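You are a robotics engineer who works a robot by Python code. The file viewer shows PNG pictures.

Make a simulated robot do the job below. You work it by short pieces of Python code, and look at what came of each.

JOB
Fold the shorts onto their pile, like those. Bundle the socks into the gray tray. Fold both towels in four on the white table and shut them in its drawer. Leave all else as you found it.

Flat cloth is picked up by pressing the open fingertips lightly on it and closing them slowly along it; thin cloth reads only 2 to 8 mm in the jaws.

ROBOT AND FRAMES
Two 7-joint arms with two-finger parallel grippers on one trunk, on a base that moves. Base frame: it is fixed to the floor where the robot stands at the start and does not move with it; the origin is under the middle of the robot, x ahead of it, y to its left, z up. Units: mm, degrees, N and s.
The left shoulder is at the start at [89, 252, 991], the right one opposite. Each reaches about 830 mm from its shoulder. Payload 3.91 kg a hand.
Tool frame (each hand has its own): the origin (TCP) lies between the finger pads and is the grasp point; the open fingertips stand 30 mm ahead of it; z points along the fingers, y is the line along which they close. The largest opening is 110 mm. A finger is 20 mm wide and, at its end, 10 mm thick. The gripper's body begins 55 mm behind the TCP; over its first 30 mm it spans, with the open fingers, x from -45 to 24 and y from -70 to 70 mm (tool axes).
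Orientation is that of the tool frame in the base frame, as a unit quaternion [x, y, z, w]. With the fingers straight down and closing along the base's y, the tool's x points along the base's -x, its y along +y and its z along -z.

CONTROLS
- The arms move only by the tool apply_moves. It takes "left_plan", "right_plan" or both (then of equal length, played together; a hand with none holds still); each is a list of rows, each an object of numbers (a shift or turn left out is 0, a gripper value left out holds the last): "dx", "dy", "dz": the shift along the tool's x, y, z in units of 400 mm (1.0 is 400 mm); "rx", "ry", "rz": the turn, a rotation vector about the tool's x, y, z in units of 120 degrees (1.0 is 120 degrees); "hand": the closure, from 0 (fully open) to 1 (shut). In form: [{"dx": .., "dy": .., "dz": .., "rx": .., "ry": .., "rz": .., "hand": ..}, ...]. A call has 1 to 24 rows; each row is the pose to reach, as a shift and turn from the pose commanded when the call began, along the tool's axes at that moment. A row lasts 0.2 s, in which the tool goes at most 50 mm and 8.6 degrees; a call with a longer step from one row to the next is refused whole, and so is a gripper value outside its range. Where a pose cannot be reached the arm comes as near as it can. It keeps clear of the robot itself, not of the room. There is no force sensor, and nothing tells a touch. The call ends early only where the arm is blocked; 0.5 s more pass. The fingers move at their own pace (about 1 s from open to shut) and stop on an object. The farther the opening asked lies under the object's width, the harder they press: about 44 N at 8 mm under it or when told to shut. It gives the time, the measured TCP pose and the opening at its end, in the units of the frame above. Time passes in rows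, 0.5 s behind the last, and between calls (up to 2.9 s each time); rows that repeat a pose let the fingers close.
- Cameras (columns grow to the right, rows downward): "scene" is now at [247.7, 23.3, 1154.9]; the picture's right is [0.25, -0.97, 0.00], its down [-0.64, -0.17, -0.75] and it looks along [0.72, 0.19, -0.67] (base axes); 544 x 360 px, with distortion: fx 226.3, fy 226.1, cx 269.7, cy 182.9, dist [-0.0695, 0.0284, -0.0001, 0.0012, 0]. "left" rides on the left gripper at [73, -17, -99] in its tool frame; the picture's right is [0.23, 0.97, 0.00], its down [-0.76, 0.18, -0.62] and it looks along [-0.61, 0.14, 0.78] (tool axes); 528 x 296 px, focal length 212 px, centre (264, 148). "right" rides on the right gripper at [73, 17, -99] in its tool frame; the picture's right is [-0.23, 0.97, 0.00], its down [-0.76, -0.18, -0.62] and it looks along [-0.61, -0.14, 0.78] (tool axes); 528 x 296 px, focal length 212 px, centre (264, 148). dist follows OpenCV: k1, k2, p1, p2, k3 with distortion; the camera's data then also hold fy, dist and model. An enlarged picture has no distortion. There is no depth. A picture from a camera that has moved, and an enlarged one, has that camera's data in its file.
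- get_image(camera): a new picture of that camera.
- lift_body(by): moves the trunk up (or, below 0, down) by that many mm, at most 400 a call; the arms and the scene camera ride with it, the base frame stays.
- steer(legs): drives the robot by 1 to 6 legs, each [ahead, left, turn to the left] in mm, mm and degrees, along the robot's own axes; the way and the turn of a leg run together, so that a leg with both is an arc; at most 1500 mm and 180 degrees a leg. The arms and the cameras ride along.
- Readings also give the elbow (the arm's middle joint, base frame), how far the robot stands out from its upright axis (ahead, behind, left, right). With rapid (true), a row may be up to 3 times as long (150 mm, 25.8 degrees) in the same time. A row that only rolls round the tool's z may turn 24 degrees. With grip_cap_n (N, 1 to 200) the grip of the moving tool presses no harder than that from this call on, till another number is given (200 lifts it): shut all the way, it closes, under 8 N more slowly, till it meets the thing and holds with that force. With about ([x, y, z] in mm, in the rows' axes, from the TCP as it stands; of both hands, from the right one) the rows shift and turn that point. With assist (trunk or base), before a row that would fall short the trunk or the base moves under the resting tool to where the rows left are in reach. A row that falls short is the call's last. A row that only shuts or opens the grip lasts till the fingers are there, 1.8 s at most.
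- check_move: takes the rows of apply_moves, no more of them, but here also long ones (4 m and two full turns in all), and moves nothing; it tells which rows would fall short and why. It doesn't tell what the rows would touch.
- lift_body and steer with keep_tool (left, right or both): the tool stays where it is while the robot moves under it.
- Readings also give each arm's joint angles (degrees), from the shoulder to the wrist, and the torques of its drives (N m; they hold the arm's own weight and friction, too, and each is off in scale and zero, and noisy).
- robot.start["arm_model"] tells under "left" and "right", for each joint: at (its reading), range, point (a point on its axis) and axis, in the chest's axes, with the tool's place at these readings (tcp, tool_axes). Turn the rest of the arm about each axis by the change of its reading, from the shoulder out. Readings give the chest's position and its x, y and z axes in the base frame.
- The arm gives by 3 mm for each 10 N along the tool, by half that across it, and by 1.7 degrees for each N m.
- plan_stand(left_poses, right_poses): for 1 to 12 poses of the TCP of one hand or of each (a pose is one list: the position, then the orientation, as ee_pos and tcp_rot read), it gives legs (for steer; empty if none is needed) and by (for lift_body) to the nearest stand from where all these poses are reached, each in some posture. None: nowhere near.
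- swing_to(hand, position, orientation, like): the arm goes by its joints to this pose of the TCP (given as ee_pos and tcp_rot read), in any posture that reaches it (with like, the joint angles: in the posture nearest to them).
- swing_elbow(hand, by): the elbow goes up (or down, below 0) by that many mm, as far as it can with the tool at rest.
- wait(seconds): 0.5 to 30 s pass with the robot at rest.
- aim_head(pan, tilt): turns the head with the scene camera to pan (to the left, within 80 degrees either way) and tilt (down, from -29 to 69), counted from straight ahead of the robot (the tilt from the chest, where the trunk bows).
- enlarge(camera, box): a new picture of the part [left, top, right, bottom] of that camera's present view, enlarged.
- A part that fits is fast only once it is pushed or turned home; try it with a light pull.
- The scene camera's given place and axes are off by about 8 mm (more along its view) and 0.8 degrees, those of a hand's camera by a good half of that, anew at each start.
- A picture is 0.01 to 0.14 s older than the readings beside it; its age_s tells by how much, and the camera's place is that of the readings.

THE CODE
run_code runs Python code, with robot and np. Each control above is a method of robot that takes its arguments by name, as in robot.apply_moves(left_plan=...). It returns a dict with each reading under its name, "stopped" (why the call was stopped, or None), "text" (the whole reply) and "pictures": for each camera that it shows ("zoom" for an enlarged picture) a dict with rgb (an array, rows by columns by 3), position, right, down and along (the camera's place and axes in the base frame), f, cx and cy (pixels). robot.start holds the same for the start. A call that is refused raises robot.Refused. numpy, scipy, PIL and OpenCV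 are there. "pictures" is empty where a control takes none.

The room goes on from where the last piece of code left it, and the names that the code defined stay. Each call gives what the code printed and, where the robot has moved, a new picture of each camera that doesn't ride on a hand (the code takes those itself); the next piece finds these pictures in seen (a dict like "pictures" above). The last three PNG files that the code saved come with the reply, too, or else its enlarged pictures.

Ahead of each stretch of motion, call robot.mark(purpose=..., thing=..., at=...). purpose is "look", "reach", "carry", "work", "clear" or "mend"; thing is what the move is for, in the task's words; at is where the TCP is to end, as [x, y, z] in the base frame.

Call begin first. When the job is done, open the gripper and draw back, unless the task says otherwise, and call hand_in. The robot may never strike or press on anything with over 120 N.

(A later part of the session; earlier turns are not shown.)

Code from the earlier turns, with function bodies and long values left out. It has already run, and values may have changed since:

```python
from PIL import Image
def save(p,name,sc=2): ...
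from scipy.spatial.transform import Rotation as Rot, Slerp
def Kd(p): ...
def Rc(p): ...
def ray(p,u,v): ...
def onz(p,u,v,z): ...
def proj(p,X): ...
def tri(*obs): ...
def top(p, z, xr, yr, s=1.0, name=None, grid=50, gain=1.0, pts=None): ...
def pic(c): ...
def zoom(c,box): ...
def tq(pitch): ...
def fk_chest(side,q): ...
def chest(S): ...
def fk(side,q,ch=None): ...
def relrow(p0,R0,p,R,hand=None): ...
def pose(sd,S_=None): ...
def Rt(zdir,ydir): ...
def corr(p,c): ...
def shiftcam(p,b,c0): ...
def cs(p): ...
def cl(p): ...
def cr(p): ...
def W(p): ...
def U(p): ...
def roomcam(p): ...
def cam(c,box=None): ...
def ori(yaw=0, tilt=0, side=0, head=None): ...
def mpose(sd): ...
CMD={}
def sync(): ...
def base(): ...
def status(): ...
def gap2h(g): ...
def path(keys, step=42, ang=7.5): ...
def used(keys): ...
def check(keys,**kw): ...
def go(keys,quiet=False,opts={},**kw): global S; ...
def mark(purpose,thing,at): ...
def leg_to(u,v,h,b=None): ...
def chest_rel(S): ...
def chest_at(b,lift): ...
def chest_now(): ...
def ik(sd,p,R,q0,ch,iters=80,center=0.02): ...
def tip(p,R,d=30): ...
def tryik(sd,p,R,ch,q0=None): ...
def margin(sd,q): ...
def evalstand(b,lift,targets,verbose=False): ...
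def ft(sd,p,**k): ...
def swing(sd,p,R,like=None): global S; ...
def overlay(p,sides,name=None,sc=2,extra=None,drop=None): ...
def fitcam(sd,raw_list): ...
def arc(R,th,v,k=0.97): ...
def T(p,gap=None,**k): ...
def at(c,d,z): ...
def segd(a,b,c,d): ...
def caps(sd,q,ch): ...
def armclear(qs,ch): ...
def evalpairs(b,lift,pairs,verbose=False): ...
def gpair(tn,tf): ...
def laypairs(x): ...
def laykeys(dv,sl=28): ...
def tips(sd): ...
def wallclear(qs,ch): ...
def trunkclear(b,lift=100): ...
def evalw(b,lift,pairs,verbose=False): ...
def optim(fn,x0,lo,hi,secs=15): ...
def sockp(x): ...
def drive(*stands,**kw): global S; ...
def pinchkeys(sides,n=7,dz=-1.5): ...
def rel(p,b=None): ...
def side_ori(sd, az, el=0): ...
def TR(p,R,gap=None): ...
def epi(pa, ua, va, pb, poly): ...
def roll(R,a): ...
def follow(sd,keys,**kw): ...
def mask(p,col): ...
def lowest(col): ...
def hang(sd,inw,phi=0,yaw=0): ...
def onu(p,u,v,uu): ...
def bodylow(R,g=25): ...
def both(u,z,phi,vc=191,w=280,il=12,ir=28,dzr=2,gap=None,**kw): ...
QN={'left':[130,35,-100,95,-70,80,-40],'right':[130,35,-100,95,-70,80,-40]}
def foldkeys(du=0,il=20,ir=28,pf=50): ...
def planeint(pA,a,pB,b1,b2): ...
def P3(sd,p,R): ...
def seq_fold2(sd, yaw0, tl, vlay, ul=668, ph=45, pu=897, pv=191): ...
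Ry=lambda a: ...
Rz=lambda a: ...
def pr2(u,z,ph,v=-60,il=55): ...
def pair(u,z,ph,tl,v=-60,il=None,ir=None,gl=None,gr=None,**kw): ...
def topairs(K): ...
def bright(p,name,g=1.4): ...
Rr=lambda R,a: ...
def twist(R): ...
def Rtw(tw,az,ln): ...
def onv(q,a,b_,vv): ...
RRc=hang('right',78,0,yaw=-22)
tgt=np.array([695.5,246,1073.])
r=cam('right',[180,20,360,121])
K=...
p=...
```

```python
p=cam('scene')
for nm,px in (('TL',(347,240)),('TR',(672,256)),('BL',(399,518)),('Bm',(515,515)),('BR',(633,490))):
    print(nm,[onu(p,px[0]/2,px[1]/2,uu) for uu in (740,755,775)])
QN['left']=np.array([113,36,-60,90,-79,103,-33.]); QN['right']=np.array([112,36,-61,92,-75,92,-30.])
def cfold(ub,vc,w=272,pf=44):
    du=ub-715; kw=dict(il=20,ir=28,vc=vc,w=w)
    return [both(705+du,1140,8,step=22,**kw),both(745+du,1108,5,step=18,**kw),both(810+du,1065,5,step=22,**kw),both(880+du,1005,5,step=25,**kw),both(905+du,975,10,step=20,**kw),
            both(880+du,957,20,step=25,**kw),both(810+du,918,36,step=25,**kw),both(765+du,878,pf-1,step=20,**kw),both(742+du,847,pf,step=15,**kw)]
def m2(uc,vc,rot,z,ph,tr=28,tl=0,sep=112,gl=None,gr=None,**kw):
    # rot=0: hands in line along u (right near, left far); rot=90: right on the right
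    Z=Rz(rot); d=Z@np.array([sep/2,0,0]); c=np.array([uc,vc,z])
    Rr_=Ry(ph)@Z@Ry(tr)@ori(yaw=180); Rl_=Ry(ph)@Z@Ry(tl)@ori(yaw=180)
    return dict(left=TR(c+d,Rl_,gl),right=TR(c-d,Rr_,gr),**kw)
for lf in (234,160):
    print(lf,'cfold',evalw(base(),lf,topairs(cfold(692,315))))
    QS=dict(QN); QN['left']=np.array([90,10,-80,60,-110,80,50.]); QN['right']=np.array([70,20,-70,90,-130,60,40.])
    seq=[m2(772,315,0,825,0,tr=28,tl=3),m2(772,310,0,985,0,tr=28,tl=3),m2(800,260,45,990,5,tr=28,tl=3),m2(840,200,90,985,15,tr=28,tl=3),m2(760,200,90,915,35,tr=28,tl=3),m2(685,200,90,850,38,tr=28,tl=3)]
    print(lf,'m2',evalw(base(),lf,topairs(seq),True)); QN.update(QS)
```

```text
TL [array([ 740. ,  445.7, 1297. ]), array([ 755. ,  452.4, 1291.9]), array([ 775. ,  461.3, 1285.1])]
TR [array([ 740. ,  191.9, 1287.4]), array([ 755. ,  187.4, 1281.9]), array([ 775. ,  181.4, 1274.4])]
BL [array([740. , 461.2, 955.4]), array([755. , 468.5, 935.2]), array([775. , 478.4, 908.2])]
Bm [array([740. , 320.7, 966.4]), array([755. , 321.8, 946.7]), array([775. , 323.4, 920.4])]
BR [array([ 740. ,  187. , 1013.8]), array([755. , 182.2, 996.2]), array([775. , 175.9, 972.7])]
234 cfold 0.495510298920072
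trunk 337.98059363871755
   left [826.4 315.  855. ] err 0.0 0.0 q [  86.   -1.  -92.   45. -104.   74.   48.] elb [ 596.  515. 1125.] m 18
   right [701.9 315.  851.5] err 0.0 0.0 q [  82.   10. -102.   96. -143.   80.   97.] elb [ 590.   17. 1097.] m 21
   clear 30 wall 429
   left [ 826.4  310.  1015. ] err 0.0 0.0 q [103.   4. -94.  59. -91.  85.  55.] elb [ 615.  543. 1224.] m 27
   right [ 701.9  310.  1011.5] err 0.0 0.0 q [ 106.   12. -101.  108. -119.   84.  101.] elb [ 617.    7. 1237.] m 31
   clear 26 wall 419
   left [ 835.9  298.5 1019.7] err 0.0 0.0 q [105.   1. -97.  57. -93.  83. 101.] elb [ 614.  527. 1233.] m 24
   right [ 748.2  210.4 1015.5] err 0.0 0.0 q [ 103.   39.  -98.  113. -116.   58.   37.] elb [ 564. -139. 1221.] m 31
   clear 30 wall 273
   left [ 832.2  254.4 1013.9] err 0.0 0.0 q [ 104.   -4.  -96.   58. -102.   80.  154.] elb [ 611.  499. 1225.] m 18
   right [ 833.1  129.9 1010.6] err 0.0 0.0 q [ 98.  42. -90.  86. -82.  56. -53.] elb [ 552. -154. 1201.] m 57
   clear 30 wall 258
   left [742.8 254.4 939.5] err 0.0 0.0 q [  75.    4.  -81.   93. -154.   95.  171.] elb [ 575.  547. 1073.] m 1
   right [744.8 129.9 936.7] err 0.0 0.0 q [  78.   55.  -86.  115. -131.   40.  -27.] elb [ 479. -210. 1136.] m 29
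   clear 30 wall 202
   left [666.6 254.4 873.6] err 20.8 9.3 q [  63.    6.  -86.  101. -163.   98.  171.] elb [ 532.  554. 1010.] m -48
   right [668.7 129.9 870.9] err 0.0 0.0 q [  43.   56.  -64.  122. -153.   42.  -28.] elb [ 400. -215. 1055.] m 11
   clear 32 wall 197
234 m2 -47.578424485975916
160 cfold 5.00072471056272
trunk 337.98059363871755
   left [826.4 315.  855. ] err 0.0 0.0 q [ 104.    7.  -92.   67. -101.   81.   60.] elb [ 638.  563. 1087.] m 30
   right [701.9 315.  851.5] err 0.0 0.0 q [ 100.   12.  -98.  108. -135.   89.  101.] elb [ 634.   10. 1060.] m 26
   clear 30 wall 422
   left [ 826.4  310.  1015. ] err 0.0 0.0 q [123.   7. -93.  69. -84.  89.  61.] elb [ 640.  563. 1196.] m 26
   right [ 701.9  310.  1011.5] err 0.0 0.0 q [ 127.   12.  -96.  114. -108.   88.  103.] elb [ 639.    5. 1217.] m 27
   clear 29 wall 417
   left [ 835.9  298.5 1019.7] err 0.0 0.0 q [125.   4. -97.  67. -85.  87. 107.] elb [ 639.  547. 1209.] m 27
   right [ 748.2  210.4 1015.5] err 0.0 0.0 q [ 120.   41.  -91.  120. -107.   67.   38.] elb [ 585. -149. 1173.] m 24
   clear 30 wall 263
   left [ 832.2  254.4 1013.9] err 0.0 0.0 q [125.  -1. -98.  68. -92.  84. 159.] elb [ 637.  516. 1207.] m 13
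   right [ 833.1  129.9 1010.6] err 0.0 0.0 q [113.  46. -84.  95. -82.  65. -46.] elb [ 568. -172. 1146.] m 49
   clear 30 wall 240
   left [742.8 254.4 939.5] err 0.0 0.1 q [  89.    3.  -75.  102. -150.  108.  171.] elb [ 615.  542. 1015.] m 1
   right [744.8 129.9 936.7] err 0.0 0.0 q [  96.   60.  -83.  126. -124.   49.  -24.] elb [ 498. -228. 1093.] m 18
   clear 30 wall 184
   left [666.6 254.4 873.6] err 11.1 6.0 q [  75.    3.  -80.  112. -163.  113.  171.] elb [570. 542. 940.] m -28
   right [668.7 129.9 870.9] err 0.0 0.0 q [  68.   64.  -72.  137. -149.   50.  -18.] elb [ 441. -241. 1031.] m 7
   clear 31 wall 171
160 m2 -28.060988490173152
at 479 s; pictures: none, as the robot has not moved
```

```python
def m2(uc,vc,rot,z,ph,tr=28,tl=0,sep=112,gl=None,gr=None,yl=180,yr=180,**kw):
    Z=Rz(rot); d=Z@np.array([sep/2,0,0]); c=np.array([uc,vc,z])
    Ph=Rot.from_euler('x',-ph,degrees=True).as_matrix()   # fingers lean toward the frame's right = trailing side
    return dict(left=TR(c+d,Z@Ph@Ry(tl)@ori(yaw=yl),gl),right=TR(c-d,Z@Ph@Ry(tr)@ori(yaw=yr),gr),**kw)
def m2seq(rot,ph,uf,vf,pc=(772,315),**k):
    t=Rz(rot)@np.array([0,-1,0.]); e=np.array([uf,vf,0.])
    a=e+170*t; b_=e+80*t
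    return [m2(*pc,0,825,0,**k),m2(*pc,0,985,0,**k),m2((pc[0]+a[0])/2,(pc[1]+a[1])/2,rot/2,990,5,**k),m2(a[0],a[1],rot,985,15,**k),m2(b_[0],b_[1],rot,915,ph-3,**k),m2(uf,vf,rot,850,ph,**k)]
QS=dict(QN); out=[]
for lf in (234,160):
  for yl,yr,tr,tl in ((180,180,28,0),(0,0,30,0),(180,180,22,-6),(180,0,18,-3)):
    QN['left']=np.array([90,10,-80,60,-110,80,50. if yl==180 else -125]); QN['right']=np.array([70,20,-70,90,-130,60,90. if yr==180 else -90])
    for rot,uf,vf in ((0,735,370),(30,725,360),(60,715,320),(90,690,260),(90,690,200)):
        w=evalw(base(),lf,topairs(m2seq(rot,33,uf,vf,yl=yl,yr=yr,tr=tr,tl=tl))); out.append((round(w,1),lf,yl,yr,tr,tl,rot,vf))
QN.update(QS)
for o in sorted(out,reverse=True)[:16]: print(o)
```

```text
(np.float64(14.6), 160, 180, 180, 22, -6, 60, 320)
(np.float64(14.4), 160, 180, 180, 28, 0, 30, 360)
(np.float64(13.9), 160, 0, 0, 30, 0, 30, 360)
(np.float64(13.6), 160, 180, 180, 22, -6, 30, 360)
(np.float64(12.6), 160, 180, 0, 18, -3, 30, 360)
(np.float64(11.0), 234, 0, 0, 30, 0, 30, 360)
(np.float64(11.0), 160, 180, 180, 28, 0, 60, 320)
(np.float64(10.9), 234, 180, 180, 28, 0, 30, 360)
(np.float64(3.8), 234, 180, 0, 18, -3, 30, 360)
(np.float64(2.8), 160, 180, 180, 22, -6, 90, 260)
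(np.float64(1.4), 160, 180, 180, 22, -6, 90, 200)
(np.float64(1.1), 234, 180, 180, 28, 0, 0, 370)
(np.float64(1.1), 160, 180, 180, 22, -6, 0, 370)
(np.float64(1.0), 234, 0, 0, 30, 0, 0, 370)
(np.float64(1.0), 160, 180, 0, 18, -3, 0, 370)
(np.float64(0.9), 160, 180, 180, 28, 0, 90, 260)
at 479 s; pictures: none, as the robot has not moved
```

```python
mark("work","blue towel",[877,315,1010])
S=robot.lift_body(by=-74); sync(); status()
kw=dict(il=20,ir=28,vc=315,w=266)
K=[both(675,1155,8,step=18,**kw),both(712,1124,5,step=16,**kw),both(757,1103,5,step=18,**kw),both(800,1072,5,step=22,**kw),both(857,1015,5,step=25,**kw),both(882,982,10,step=20,**kw)]
S=robot.aim_head(pan=0,tilt=45)
if check(K):
    go(K)
    p=cam('scene'); bright(p,'s.png',1.1)
    top(p,820,(600,1050),(0,560),1.8,'t.png',gain=1.3)
```

```text
t 480.7 stopped None base [254.3 296.3   0.5] trunk [-410.0, 105.0] out [540.0, 290.0, 510.0, 500.0]
  left [ 744.   464.1 1220.1] err [0. 0. 0.] 0.0 gap 2.8 q [119.6, 35.0, -49.0, 96.2, -80.4, 109.9, -26.0] elb [ 596.4  721.7 1185. ] tq [17.52, -0.34, 6.78, 0.15]
  right [ 744.5  176.1 1217.4] err [0. 0. 0.] 0.0 gap 2.8 q [117.2, 33.6, -48.9, 97.8, -78.4, 99.8, -23.3] elb [ 603.8 -119.6 1173.1] tq [19.34, 0.32, 10.88, 2.04]
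22 rows: every row is in reach
t 486.9 stopped None base [254.4 296.3   0.5] trunk [-410.0, 105.0] out [680.0, 290.0, 480.0, 470.0]
  left [ 878.7  458.7 1008.3] err [ 1.6  0.5 -1.5] 0.4 gap 2.8 q [107.4, 32.4, -69.6, 77.7, -92.6, 83.3, -48.3] elb [ 607.3  704.2 1115.8] tq [21.6, -0.23, 7.8, 1.79]
  right [ 878.8  167.6 1009.9] err [ 1.4 -0.4 -0.2] 0.3 gap 2.8 q [100.1, 29.2, -58.3, 77.6, -94.9, 83.6, -49.6] elb [ 611.1  -94.1 1082. ] tq [22.29, 1.15, 12.13, 3.53]
at 487 s; pictures: scene, s.png, t.png
```

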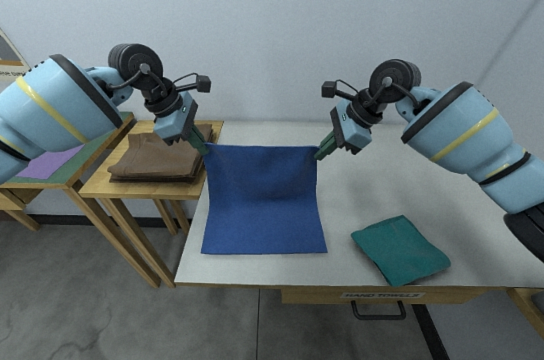

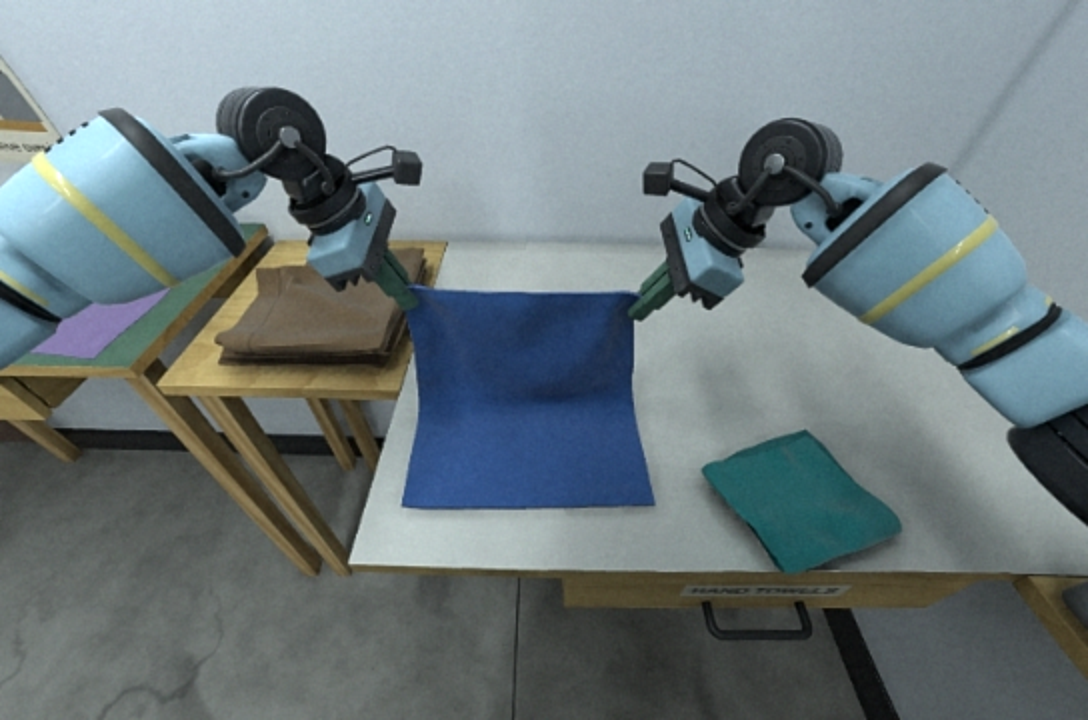

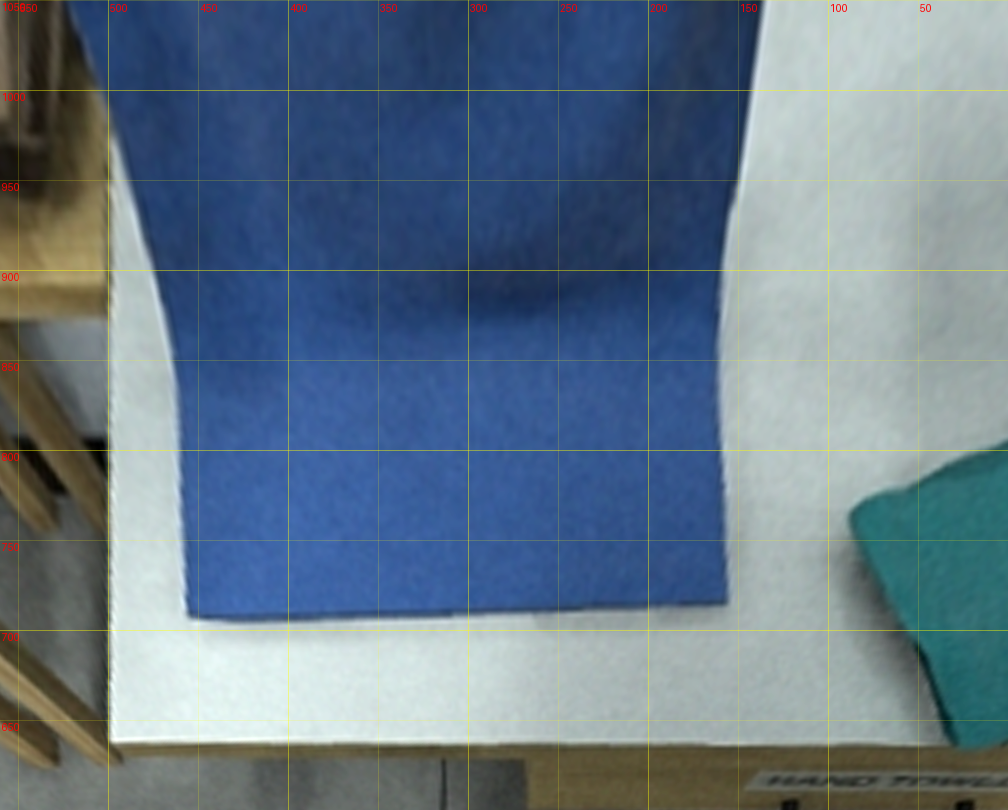

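```python
kw=dict(il=20,ir=28,vc=309,w=268)
RL=hang('left',20,44); RR=hang('right',28,44)
K=[both(868,960,20,step=25,**kw),both(802,920,36,step=25,**kw),both(758,880,43,step=20,**kw),dict(left=TR([738,442,848],RL),right=TR([744,175,850],RR),step=15)]
mark("work","blue towel",[720,309,869])
if check(K):
    go(K)
    p=cam('scene',[170,170,360,296]); bright(p,'s.png',1.3)
    top(p,822,(640,940),(100,520),2.4,'t.png',gain=1.4)
    l=cam('left'); r=cam('right')
    Image.fromarray(np.vstack([l['rgb'],r['rgb']])).resize((1056,1184),Image.BICUBIC).save('h.png')
```

```text
13 rows: every row is in reach
t 490.3 stopped None base [254.4 296.3   0.5] trunk [-410.0, 105.0] out [500.0, 290.0, 580.0, 570.0]
  left [719.5 453.1 867.1] err [ 1.1  0.8 -1.2] 0.3 gap 2.8 q [77.7, 54.9, -78.6, 130.9, -158.1, 58.5, -12.4] elb [ 485.7  804.8 1018. ] tq [13.03, 3.04, 7.35, 3.7]
  right [727.  160.6 868.4] err [ 1.4 -0.3 -0.7] 0.2 gap 2.8 q [65.1, 52.4, -63.6, 127.8, -151.6, 51.7, -25.4] elb [ 467.9 -202.4  982. ] tq [14.21, 4.23, 11.63, 5.2]
at 490 s; pictures: scene, s.png, t.png, h.png
```

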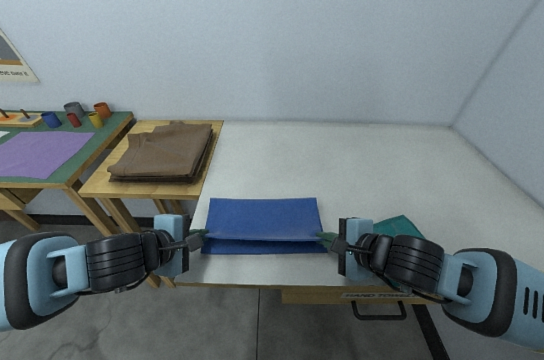

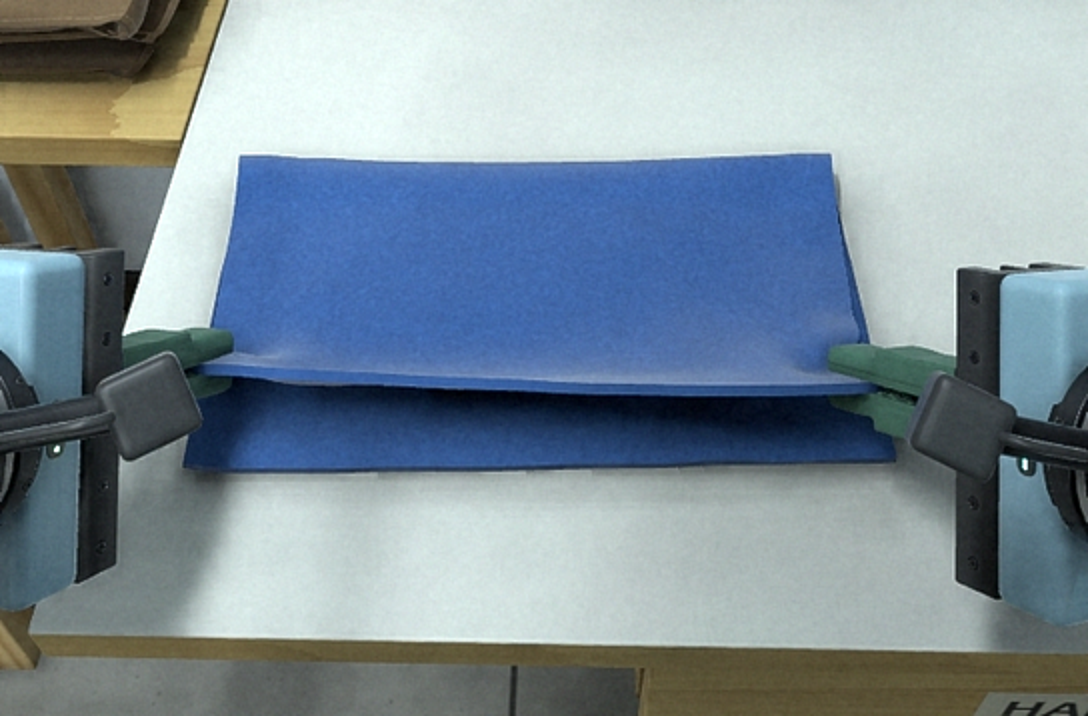

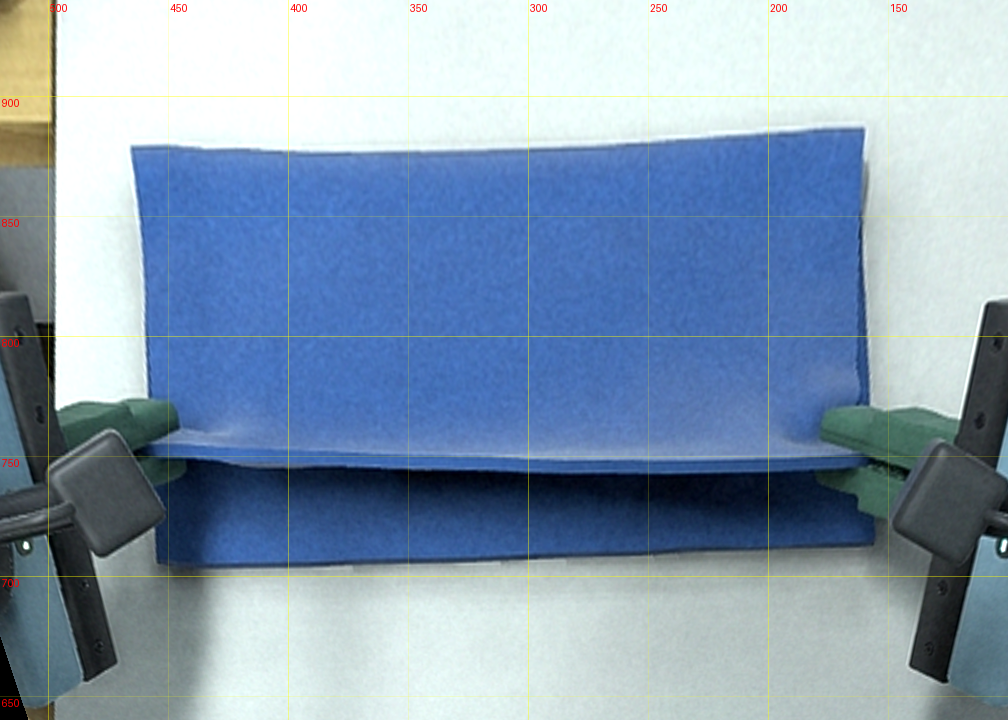

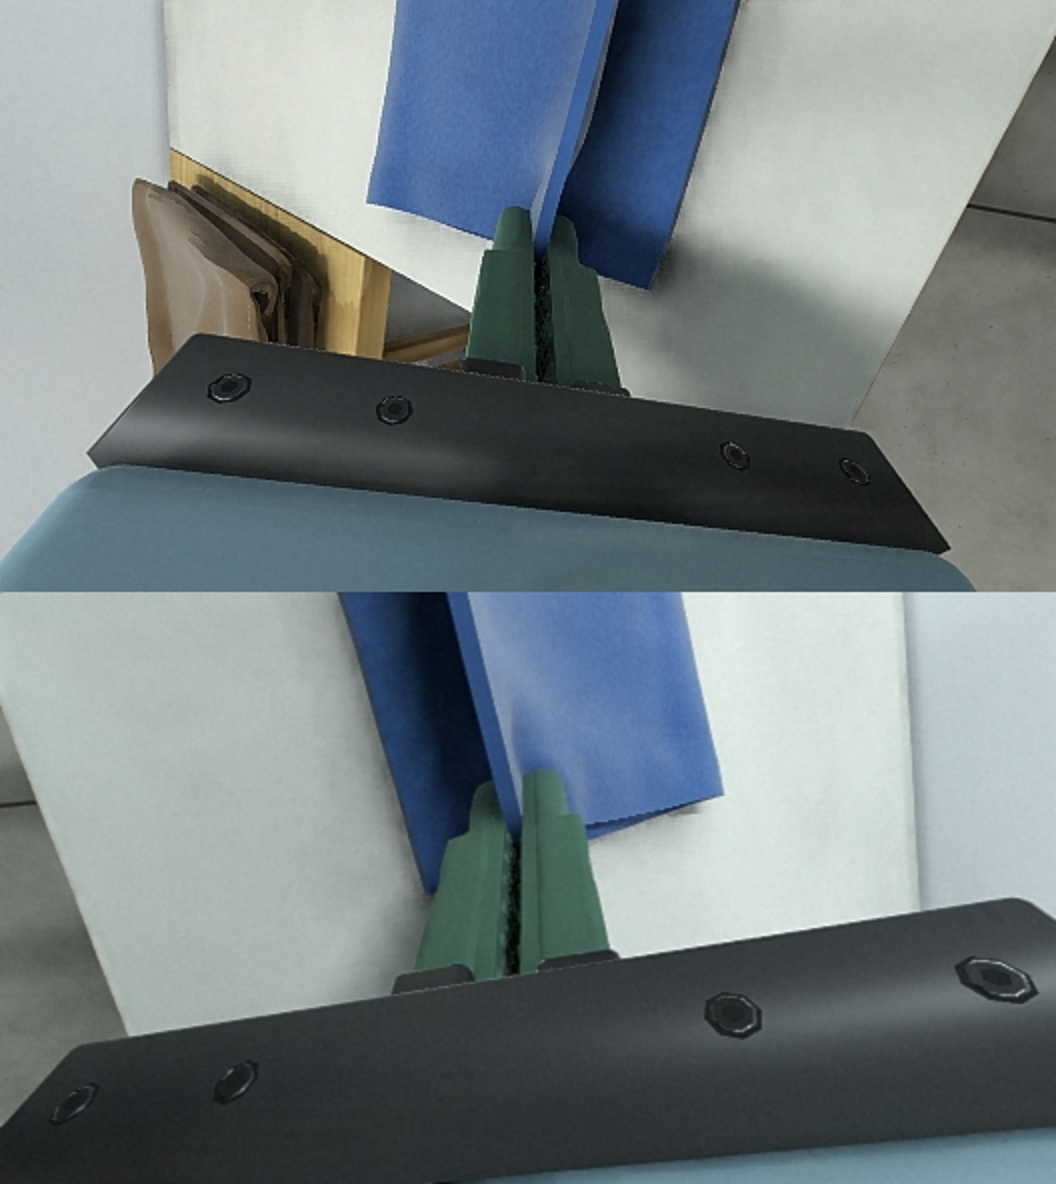

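```python
MK=dict(tr=26,tl=-2)
hov=m2(794,309,2,872,0,gl=52,gr=52,**MK)
K=[dict(left=TR([731,442,843],RL),right=TR([741,173,847],RR),n=2),
   dict(left=TR([731,442,846],RL,13),right=TR([741,173,850],RR,13),n=2),
   dict(left=TR([722,478,853],RL,13),right=TR([730,136,860],RR,13),n=4),
   dict(left=TR([770,480,905],hang('left',10,25,yaw=25),30),right=TR([725,130,910],hang('right',24,26,yaw=-25),30),step=30),
   dict(left=TR([835,400,905],hang('left',2,6,yaw=70),48),right=TR([730,220,900],hang('right',26,8,yaw=-70),48),step=30),
   dict(**hov,step=30)]
QS=dict(QN); QN['left']=np.array([78,55,-78,131,-158,58,-12.]); QN['right']=np.array([65,52,-63,128,-152,52,-25.])
print(evalw(base(),160,topairs(K[2:]+[m2(794,309,2,826,0,**MK)]),True)); check(K)
```

```text
trunk 337.98059363871755
   left [702.4 488.3 873.3] err 0.0 0.0 q [  65.   61.  -66.  134. -156.   56.  -20.] elb [ 436.  827. 1015.] m 8
   right [711.6 121.9 879.1] err 0.0 0.0 q [  53.   58.  -51.  131. -147.   50.  -32.] elb [ 426. -225.  987.] m 13
   clear 267 wall 187
   left [756.5 479.4 931.8] err 0.0 0.0 q [  98.   44.  -80.  120. -127.   88.    6.] elb [ 557.  762. 1081.] m 24
   right [709.  124.  934.6] err 0.0 0.0 q [  77.   51.  -60.  135. -136.   84.    3.] elb [ 506. -197. 1021.] m 9
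   clear 211 wall 215
   left [832.9 397.4 934.8] err 0.0 0.0 q [112.  18. -91.  77. -98.  90.  39.] elb [ 634.  627. 1137.] m 25
   right [716.4 219.  926.7] err 0.0 0.0 q [ 102.   30.  -87.  122. -128.   92.   69.] elb [ 610.  -95. 1084.] m 22
   clear 84 wall 317
   left [851. 311. 902.] err 0.0 0.0 q [110.   1. -94.  53. -89.  85.  53.] elb [ 642.  530. 1123.] m 24
   right [724.9 306.6 899. ] err 0.0 0.0 q [ 110.   13.  -99.  108. -123.   84.   97.] elb [ 644.   -1. 1119.] m 31
   clear 33 wall 411
   left [851. 311. 856.] err 0.0 0.0 q [106.   0. -96.  50. -91.  81.  51.] elb [ 639.  522. 1099.] m 23
   right [724.9 306.6 853. ] err 0.0 0.0 q [ 108.   12. -105.  105. -127.   79.  100.] elb [ 643.    6. 1105.] m 35
   clear 35 wall 418
8.497893981608122
24 rows: every row is in reach
at 490 s; pictures: scene
```

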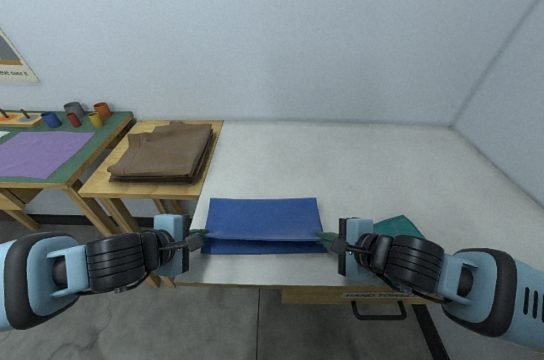

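```python
mark("clear","blue towel",[735,300,930])
go(K[:4])
p=cam('scene',[170,170,360,296]); bright(p,'s.png',1.3)
top(p,823,(640,940),(100,520),2.4,'t.png',gain=1.4)
```

```text
t 493.3 stopped None base [254.4 296.3   0.5] trunk [-410.0, 105.0] out [540.0, 290.0, 530.0, 560.0]
  left [758.4 480.5 931. ] err [ 1.9  1.  -0.8] 0.2 gap 29.5 q [92.4, 43.5, -71.0, 120.7, -129.4, 93.0, 2.7] elb [ 556.6  757.5 1052. ] tq [16.05, 1.1, 7.85, 2.61]
  right [710.3 122.9 934.3] err [ 1.3 -1.2 -0.3] 0.3 gap 30.2 q [73.7, 49.2, -54.8, 135.0, -136.4, 86.8, 0.0] elb [ 502.4 -190.6 1001. ] tq [14.64, 3.22, 10.13, 3.86]
at 493 s; pictures: scene, s.png, t.png
```

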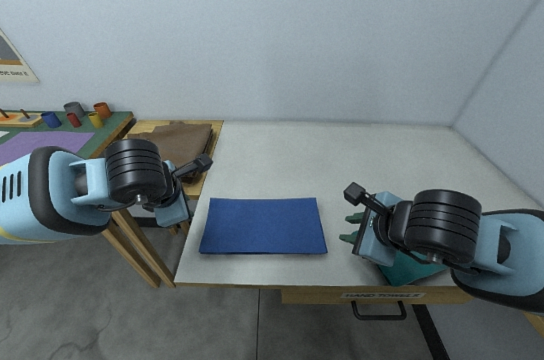

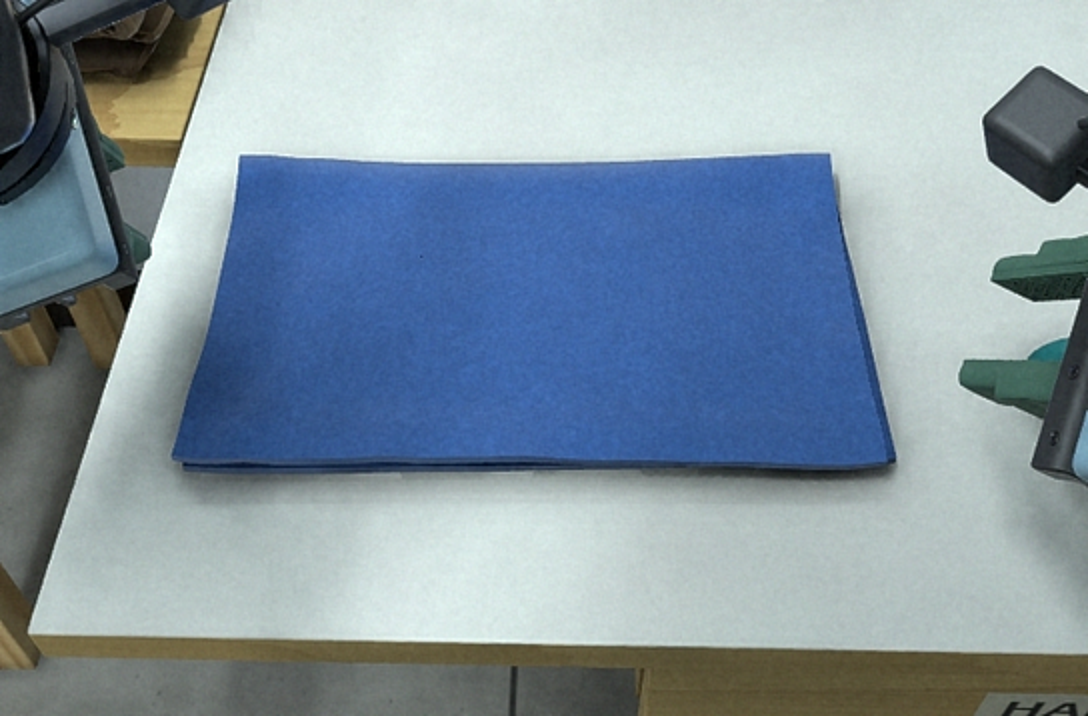

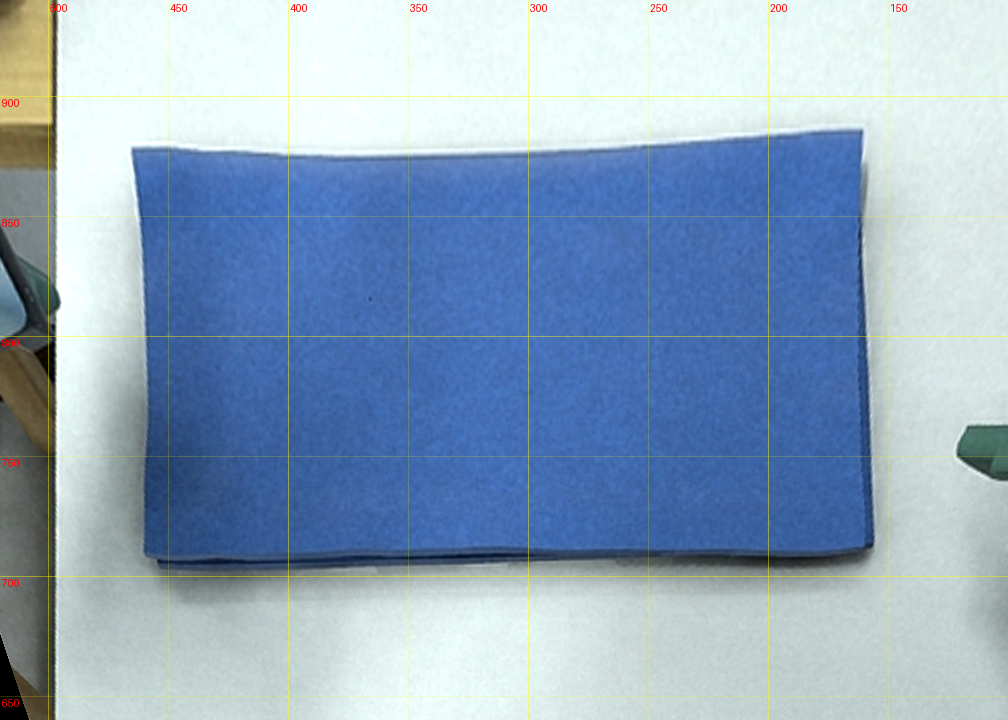

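```python
mark("reach","blue towel",[790,309,900])
go(K[4:])
p=cam('scene',[170,150,360,276]); bright(p,'s.png',1.3)
l=cam('left'); r=cam('right')
a=top(l,824,(660,940),(100,520),2,'t1.png',gain=1.1,pts=[tips('left')]); b_=top(r,830,(660,940),(100,520),2,'t2.png',gain=1.1,pts=[tips('right')])
Image.fromarray(np.vstack([np.array(Image.open('t1.png')),np.array(Image.open('t2.png'))])).save('t.png')
Image.fromarray(np.vstack([l['rgb'],r['rgb']])).resize((1056,1184),Image.BICUBIC).save('h.png'); bright(p,'s.png',1.3)
print(tips('left'),tips('right'))
```

```text
t 496.7 stopped None base [254.4 296.3   0.5] trunk [-410.0, 105.0] out [710.0, 290.0, 320.0, 360.0]
  left [853.  312.3 900.5] err [ 2.   1.3 -1.5] 0.3 gap 51.5 q [100.2, 0.5, -69.2, 53.9, -113.5, 98.0, 51.0] elb [ 636.7  525.2 1067. ] tq [22.24, -1.51, 6.28, 3.48]
  right [726.2 305.4 897.8] err [ 1.3 -1.2 -1.2] 0.6 gap 51.2 q [92.9, 13.3, -80.5, 108.3, -137.0, 99.1, 84.8] elb [ 621.4   -1.9 1022.9] tq [17.72, -0.57, 12.0, 4.12]
[850. 311. 872.] [738. 307. 872.]
at 497 s; pictures: scene, t.png, h.png, s.png
```

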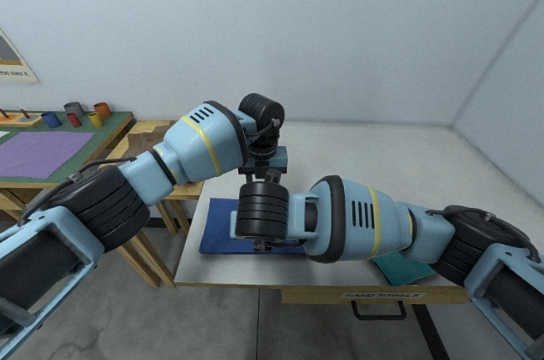

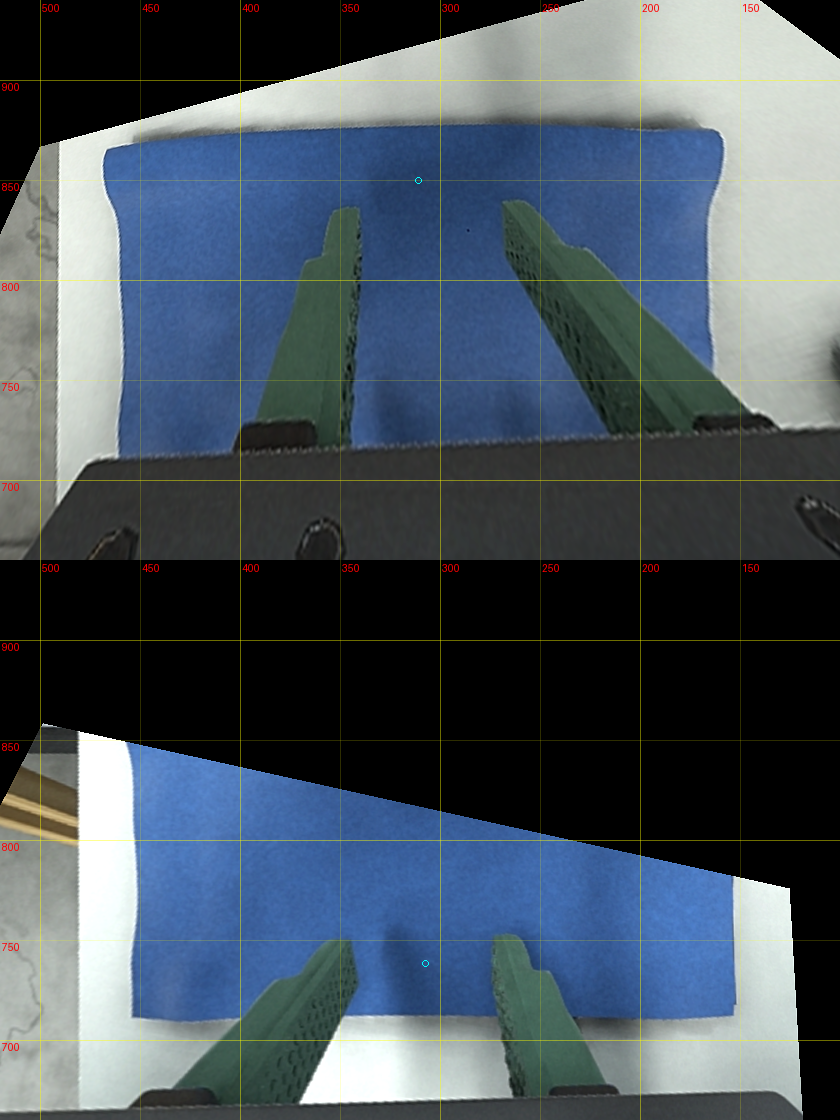

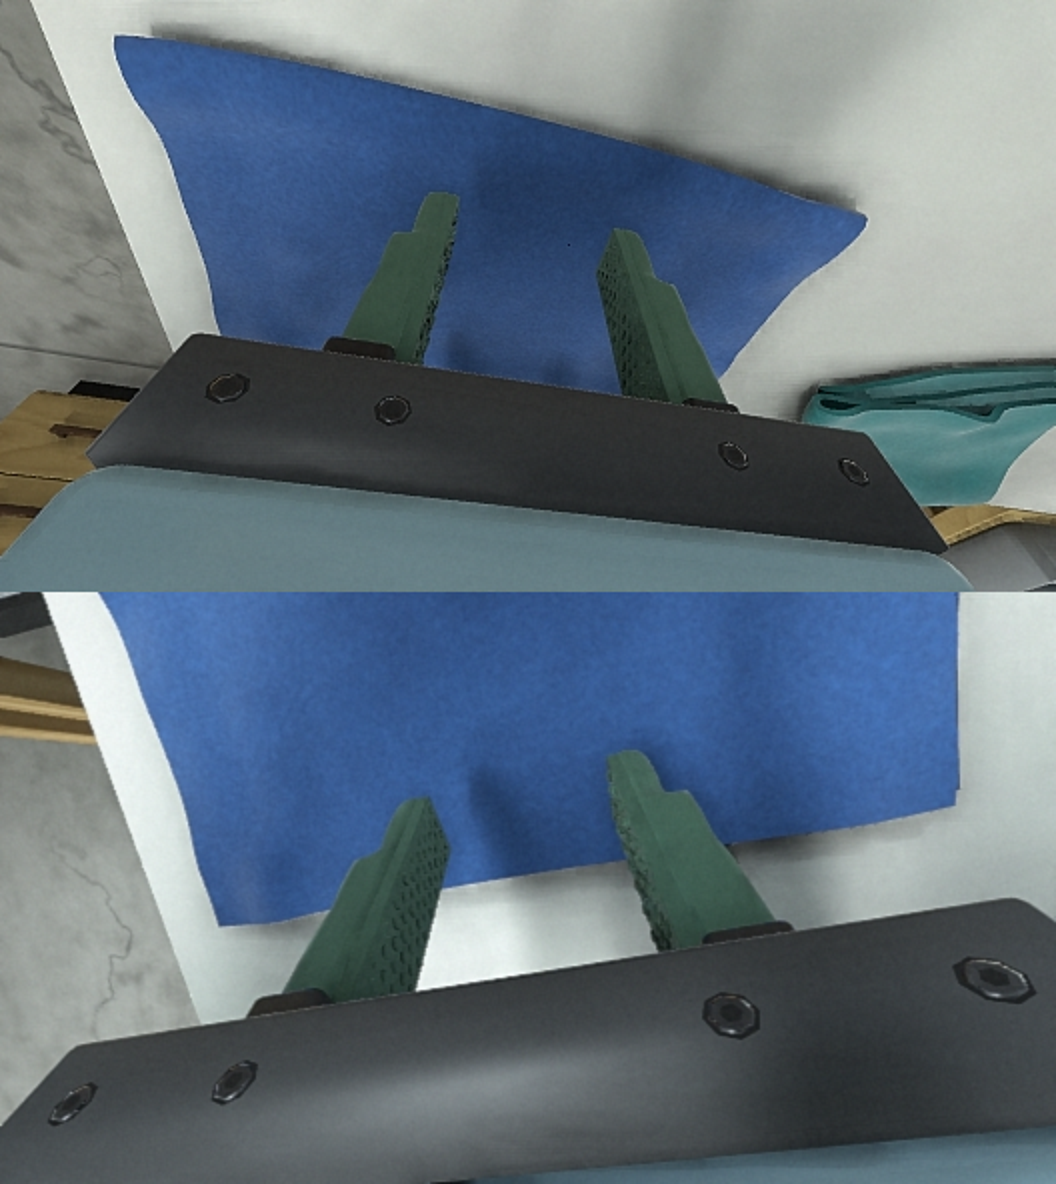

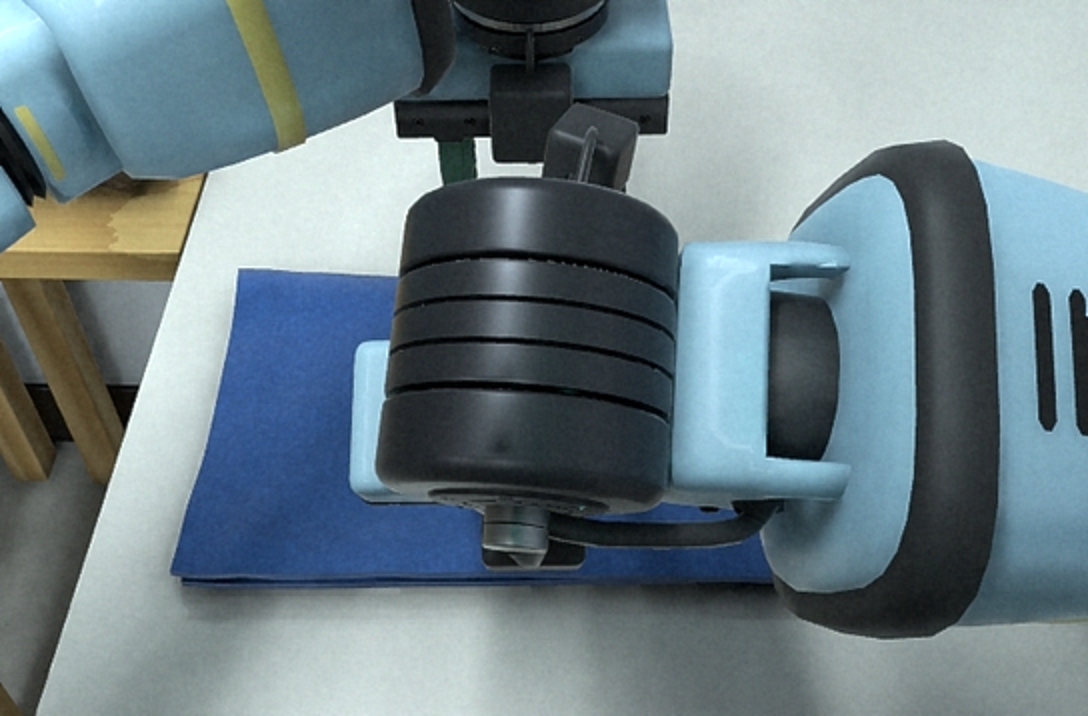

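```python
RLp,RRp=CMD['left'][1],CMD['right'][1]
go([dict(left=TR([848,312.5,834],RLp,52),right=TR([737,306.5,844],RRp,52),n=2),dict(left=TR([848,312.5,821],RLp,52),right=TR([737,306.5,832],RRp,52),n=2)])
```

```text
t 497.8 stopped None base [254.4 296.3   0.5] trunk [-410.0, 105.0] out [700.0, 290.0, 320.0, 360.0]
  left [850.4 313.2 853.1] err [1.4 0.7 2.1] 0.4 gap 51.5 q [96.5, 0.1, -71.3, 51.6, -115.3, 93.2, 49.7] elb [ 630.3  522.  1045.8] tq [18.18, -2.38, 4.12, 2.55]
  right [726.  305.1 860.5] err [ 2.1 -0.9  1.5] 0.7 gap 51.2 q [89.8, 13.7, -83.3, 106.3, -141.1, 95.3, 84.9] elb [ 612.9   -3.8 1005. ] tq [15.55, -1.44, 9.35, 3.54]
at 498 s; pictures: scene
```

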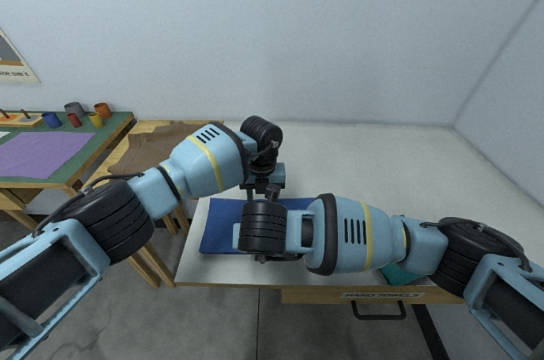

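```python
mark("work","blue towel",[790,309,857])
go(pinchkeys(['left','right'],n=8,dz=0))
l=cam('left'); r=cam('right')
Image.fromarray(np.vstack([l['rgb'],r['rgb']])).resize((1056,1184),Image.BICUBIC).save('h.png')
```

```text
t 501.6 stopped None base [254.4 296.3   0.5] trunk [-410.0, 105.0] out [700.0, 290.0, 320.0, 360.0]
  left [850.3 312.9 853.5] err [1.2 0.4 1. ] 0.3 gap 7.8 q [96.6, 0.2, -71.3, 51.8, -115.2, 93.3, 49.9] elb [ 631.5  521.8 1046. ] tq [19.19, -1.67, 4.75, 2.56]
  right [726.9 304.8 862.2] err [ 3.  -1.3  1.7] 0.5 gap 8.0 q [89.9, 13.7, -83.0, 106.3, -140.8, 95.4, 84.8] elb [ 614.3   -3.9 1005.8] tq [15.32, -1.9, 9.53, 3.22]
at 502 s; pictures: scene, h.png
```

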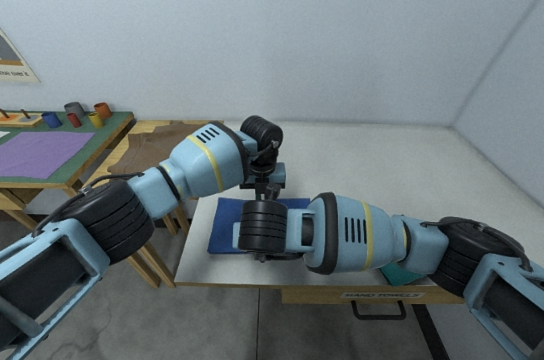

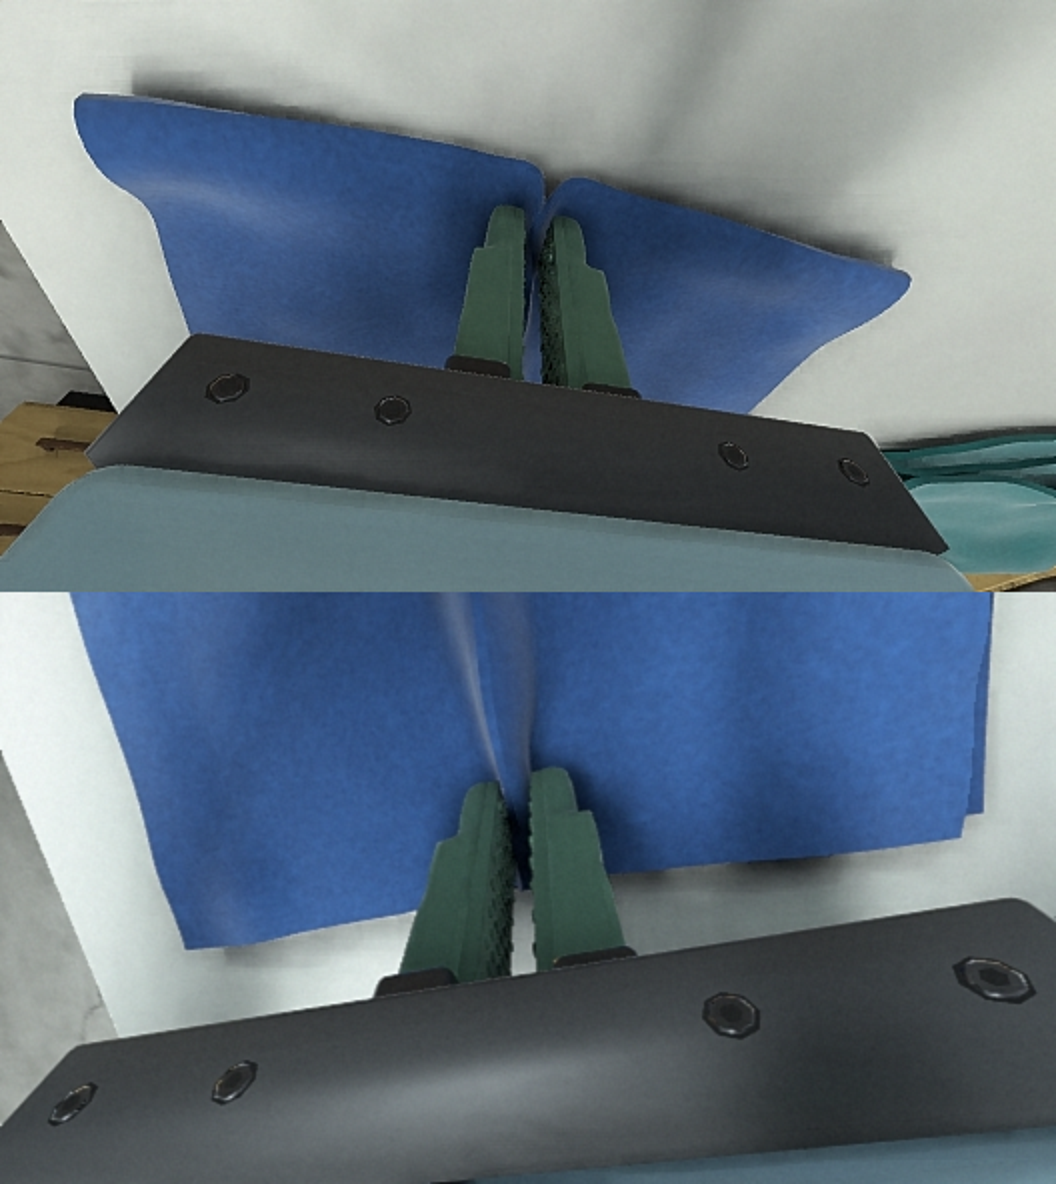

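```python
def m2b(uc,vc,rot,z,ph,tr=26,tl=-2,gl=None,gr=None,**kw):
    Z=Rz(rot); c=np.array([uc,vc,z]); Ph=Rot.from_euler('x',-ph,degrees=True).as_matrix()
    dl=Z@np.array([55.5,1,0])+[0,0,-4]; dr=Z@np.array([-55.5,-1,0])+[0,0,5]
    return dict(left=TR(c+dl,Z@Ph@Ry(tl)@ori(yaw=180),gl),right=TR(c+dr,Z@Ph@Ry(tr)@ori(yaw=180),gr),**kw)
def layseq(rot,ph,uf,vf,tl=-10,tr=22):
    t=Rz(rot)@np.array([0,-1,0.]); e=np.array([uf,vf,0.]); P=lambda d:(e+d*t)[:2]
    k=dict(tl=tl,tr=tr)
    return [m2b(792.5,309.5,2,900,0,step=20),m2b(792.5,305,2,985,0,step=25),m2b(*((P(175)+[792,305])/2+[8,0]),rot/2,990,5,tl=tl/2,tr=24,step=22),m2b(*P(175),rot,980,14,step=22,**k),
            m2b(*P(135),rot,955,ph-10,step=16,**k),m2b(*P(85),rot,928,ph-4,step=18,**k),m2b(*P(35),rot,885,ph,step=18,**k),m2b(*P(0),rot,850,ph,step=16,**k)]
QN['left']=np.array([96,0,-71,52,-115,93,50.]); QN['right']=np.array([90,14,-83,106,-141,95,85.])
for rot,uf,vf in ((65,702,260),(75,692,240),(82,684,230)):
    K=layseq(rot,33,uf,vf); print(rot,round(evalw(base(),160,topairs(K)),1)); check(K)
```

```text
65 7.0
34 rows: every row is in reach
75 5.0
35 rows: every row is in reach
82 4.5
36 rows: every row is in reach
at 502 s; pictures: scene
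```

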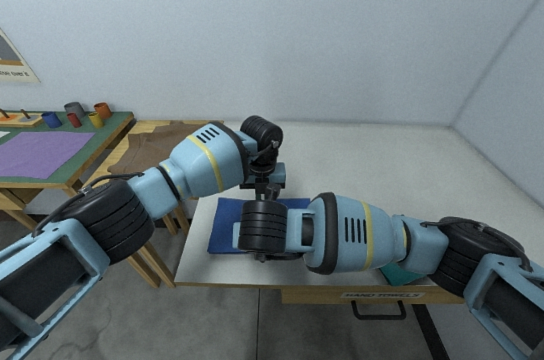

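```python
K=layseq(82,33,684,230)
mark("work","blue towel",[850,206,1008])
go(K[:4])
p=cam('scene',[220,110,420,242]); bright(p,'s.png',1.4)
l=cam('left'); r=cam('right')
Image.fromarray(np.vstack([l['rgb'],r['rgb']])).resize((1056,1184),Image.BICUBIC).save('h.png')
```

```text
t 505.9 stopped None base [254.4 296.3   0.5] trunk [-410.0, 105.0] out [650.0, 290.0, 320.0, 520.0]
  left [ 858.9  267.5 1003.3] err [ 1.2  0.6 -1.4] 0.4 gap 6.5 q [104.1, 3.2, -62.8, 68.8, -116.2, 93.2, 138.8] elb [ 642.8  541.8 1092.9] tq [21.85, -1.73, 7.19, 2.88]
  right [ 843.8  139.7 1012.3] err [ 1.5 -0.6  0.3] 0.4 gap 7.0 q [109.9, 40.6, -75.5, 94.6, -94.8, 74.8, -31.7] elb [ 586.1 -148.7 1126.8] tq [20.93, 0.97, 13.26, 2.47]
at 507 s; pictures: scene, s.png, h.png
```

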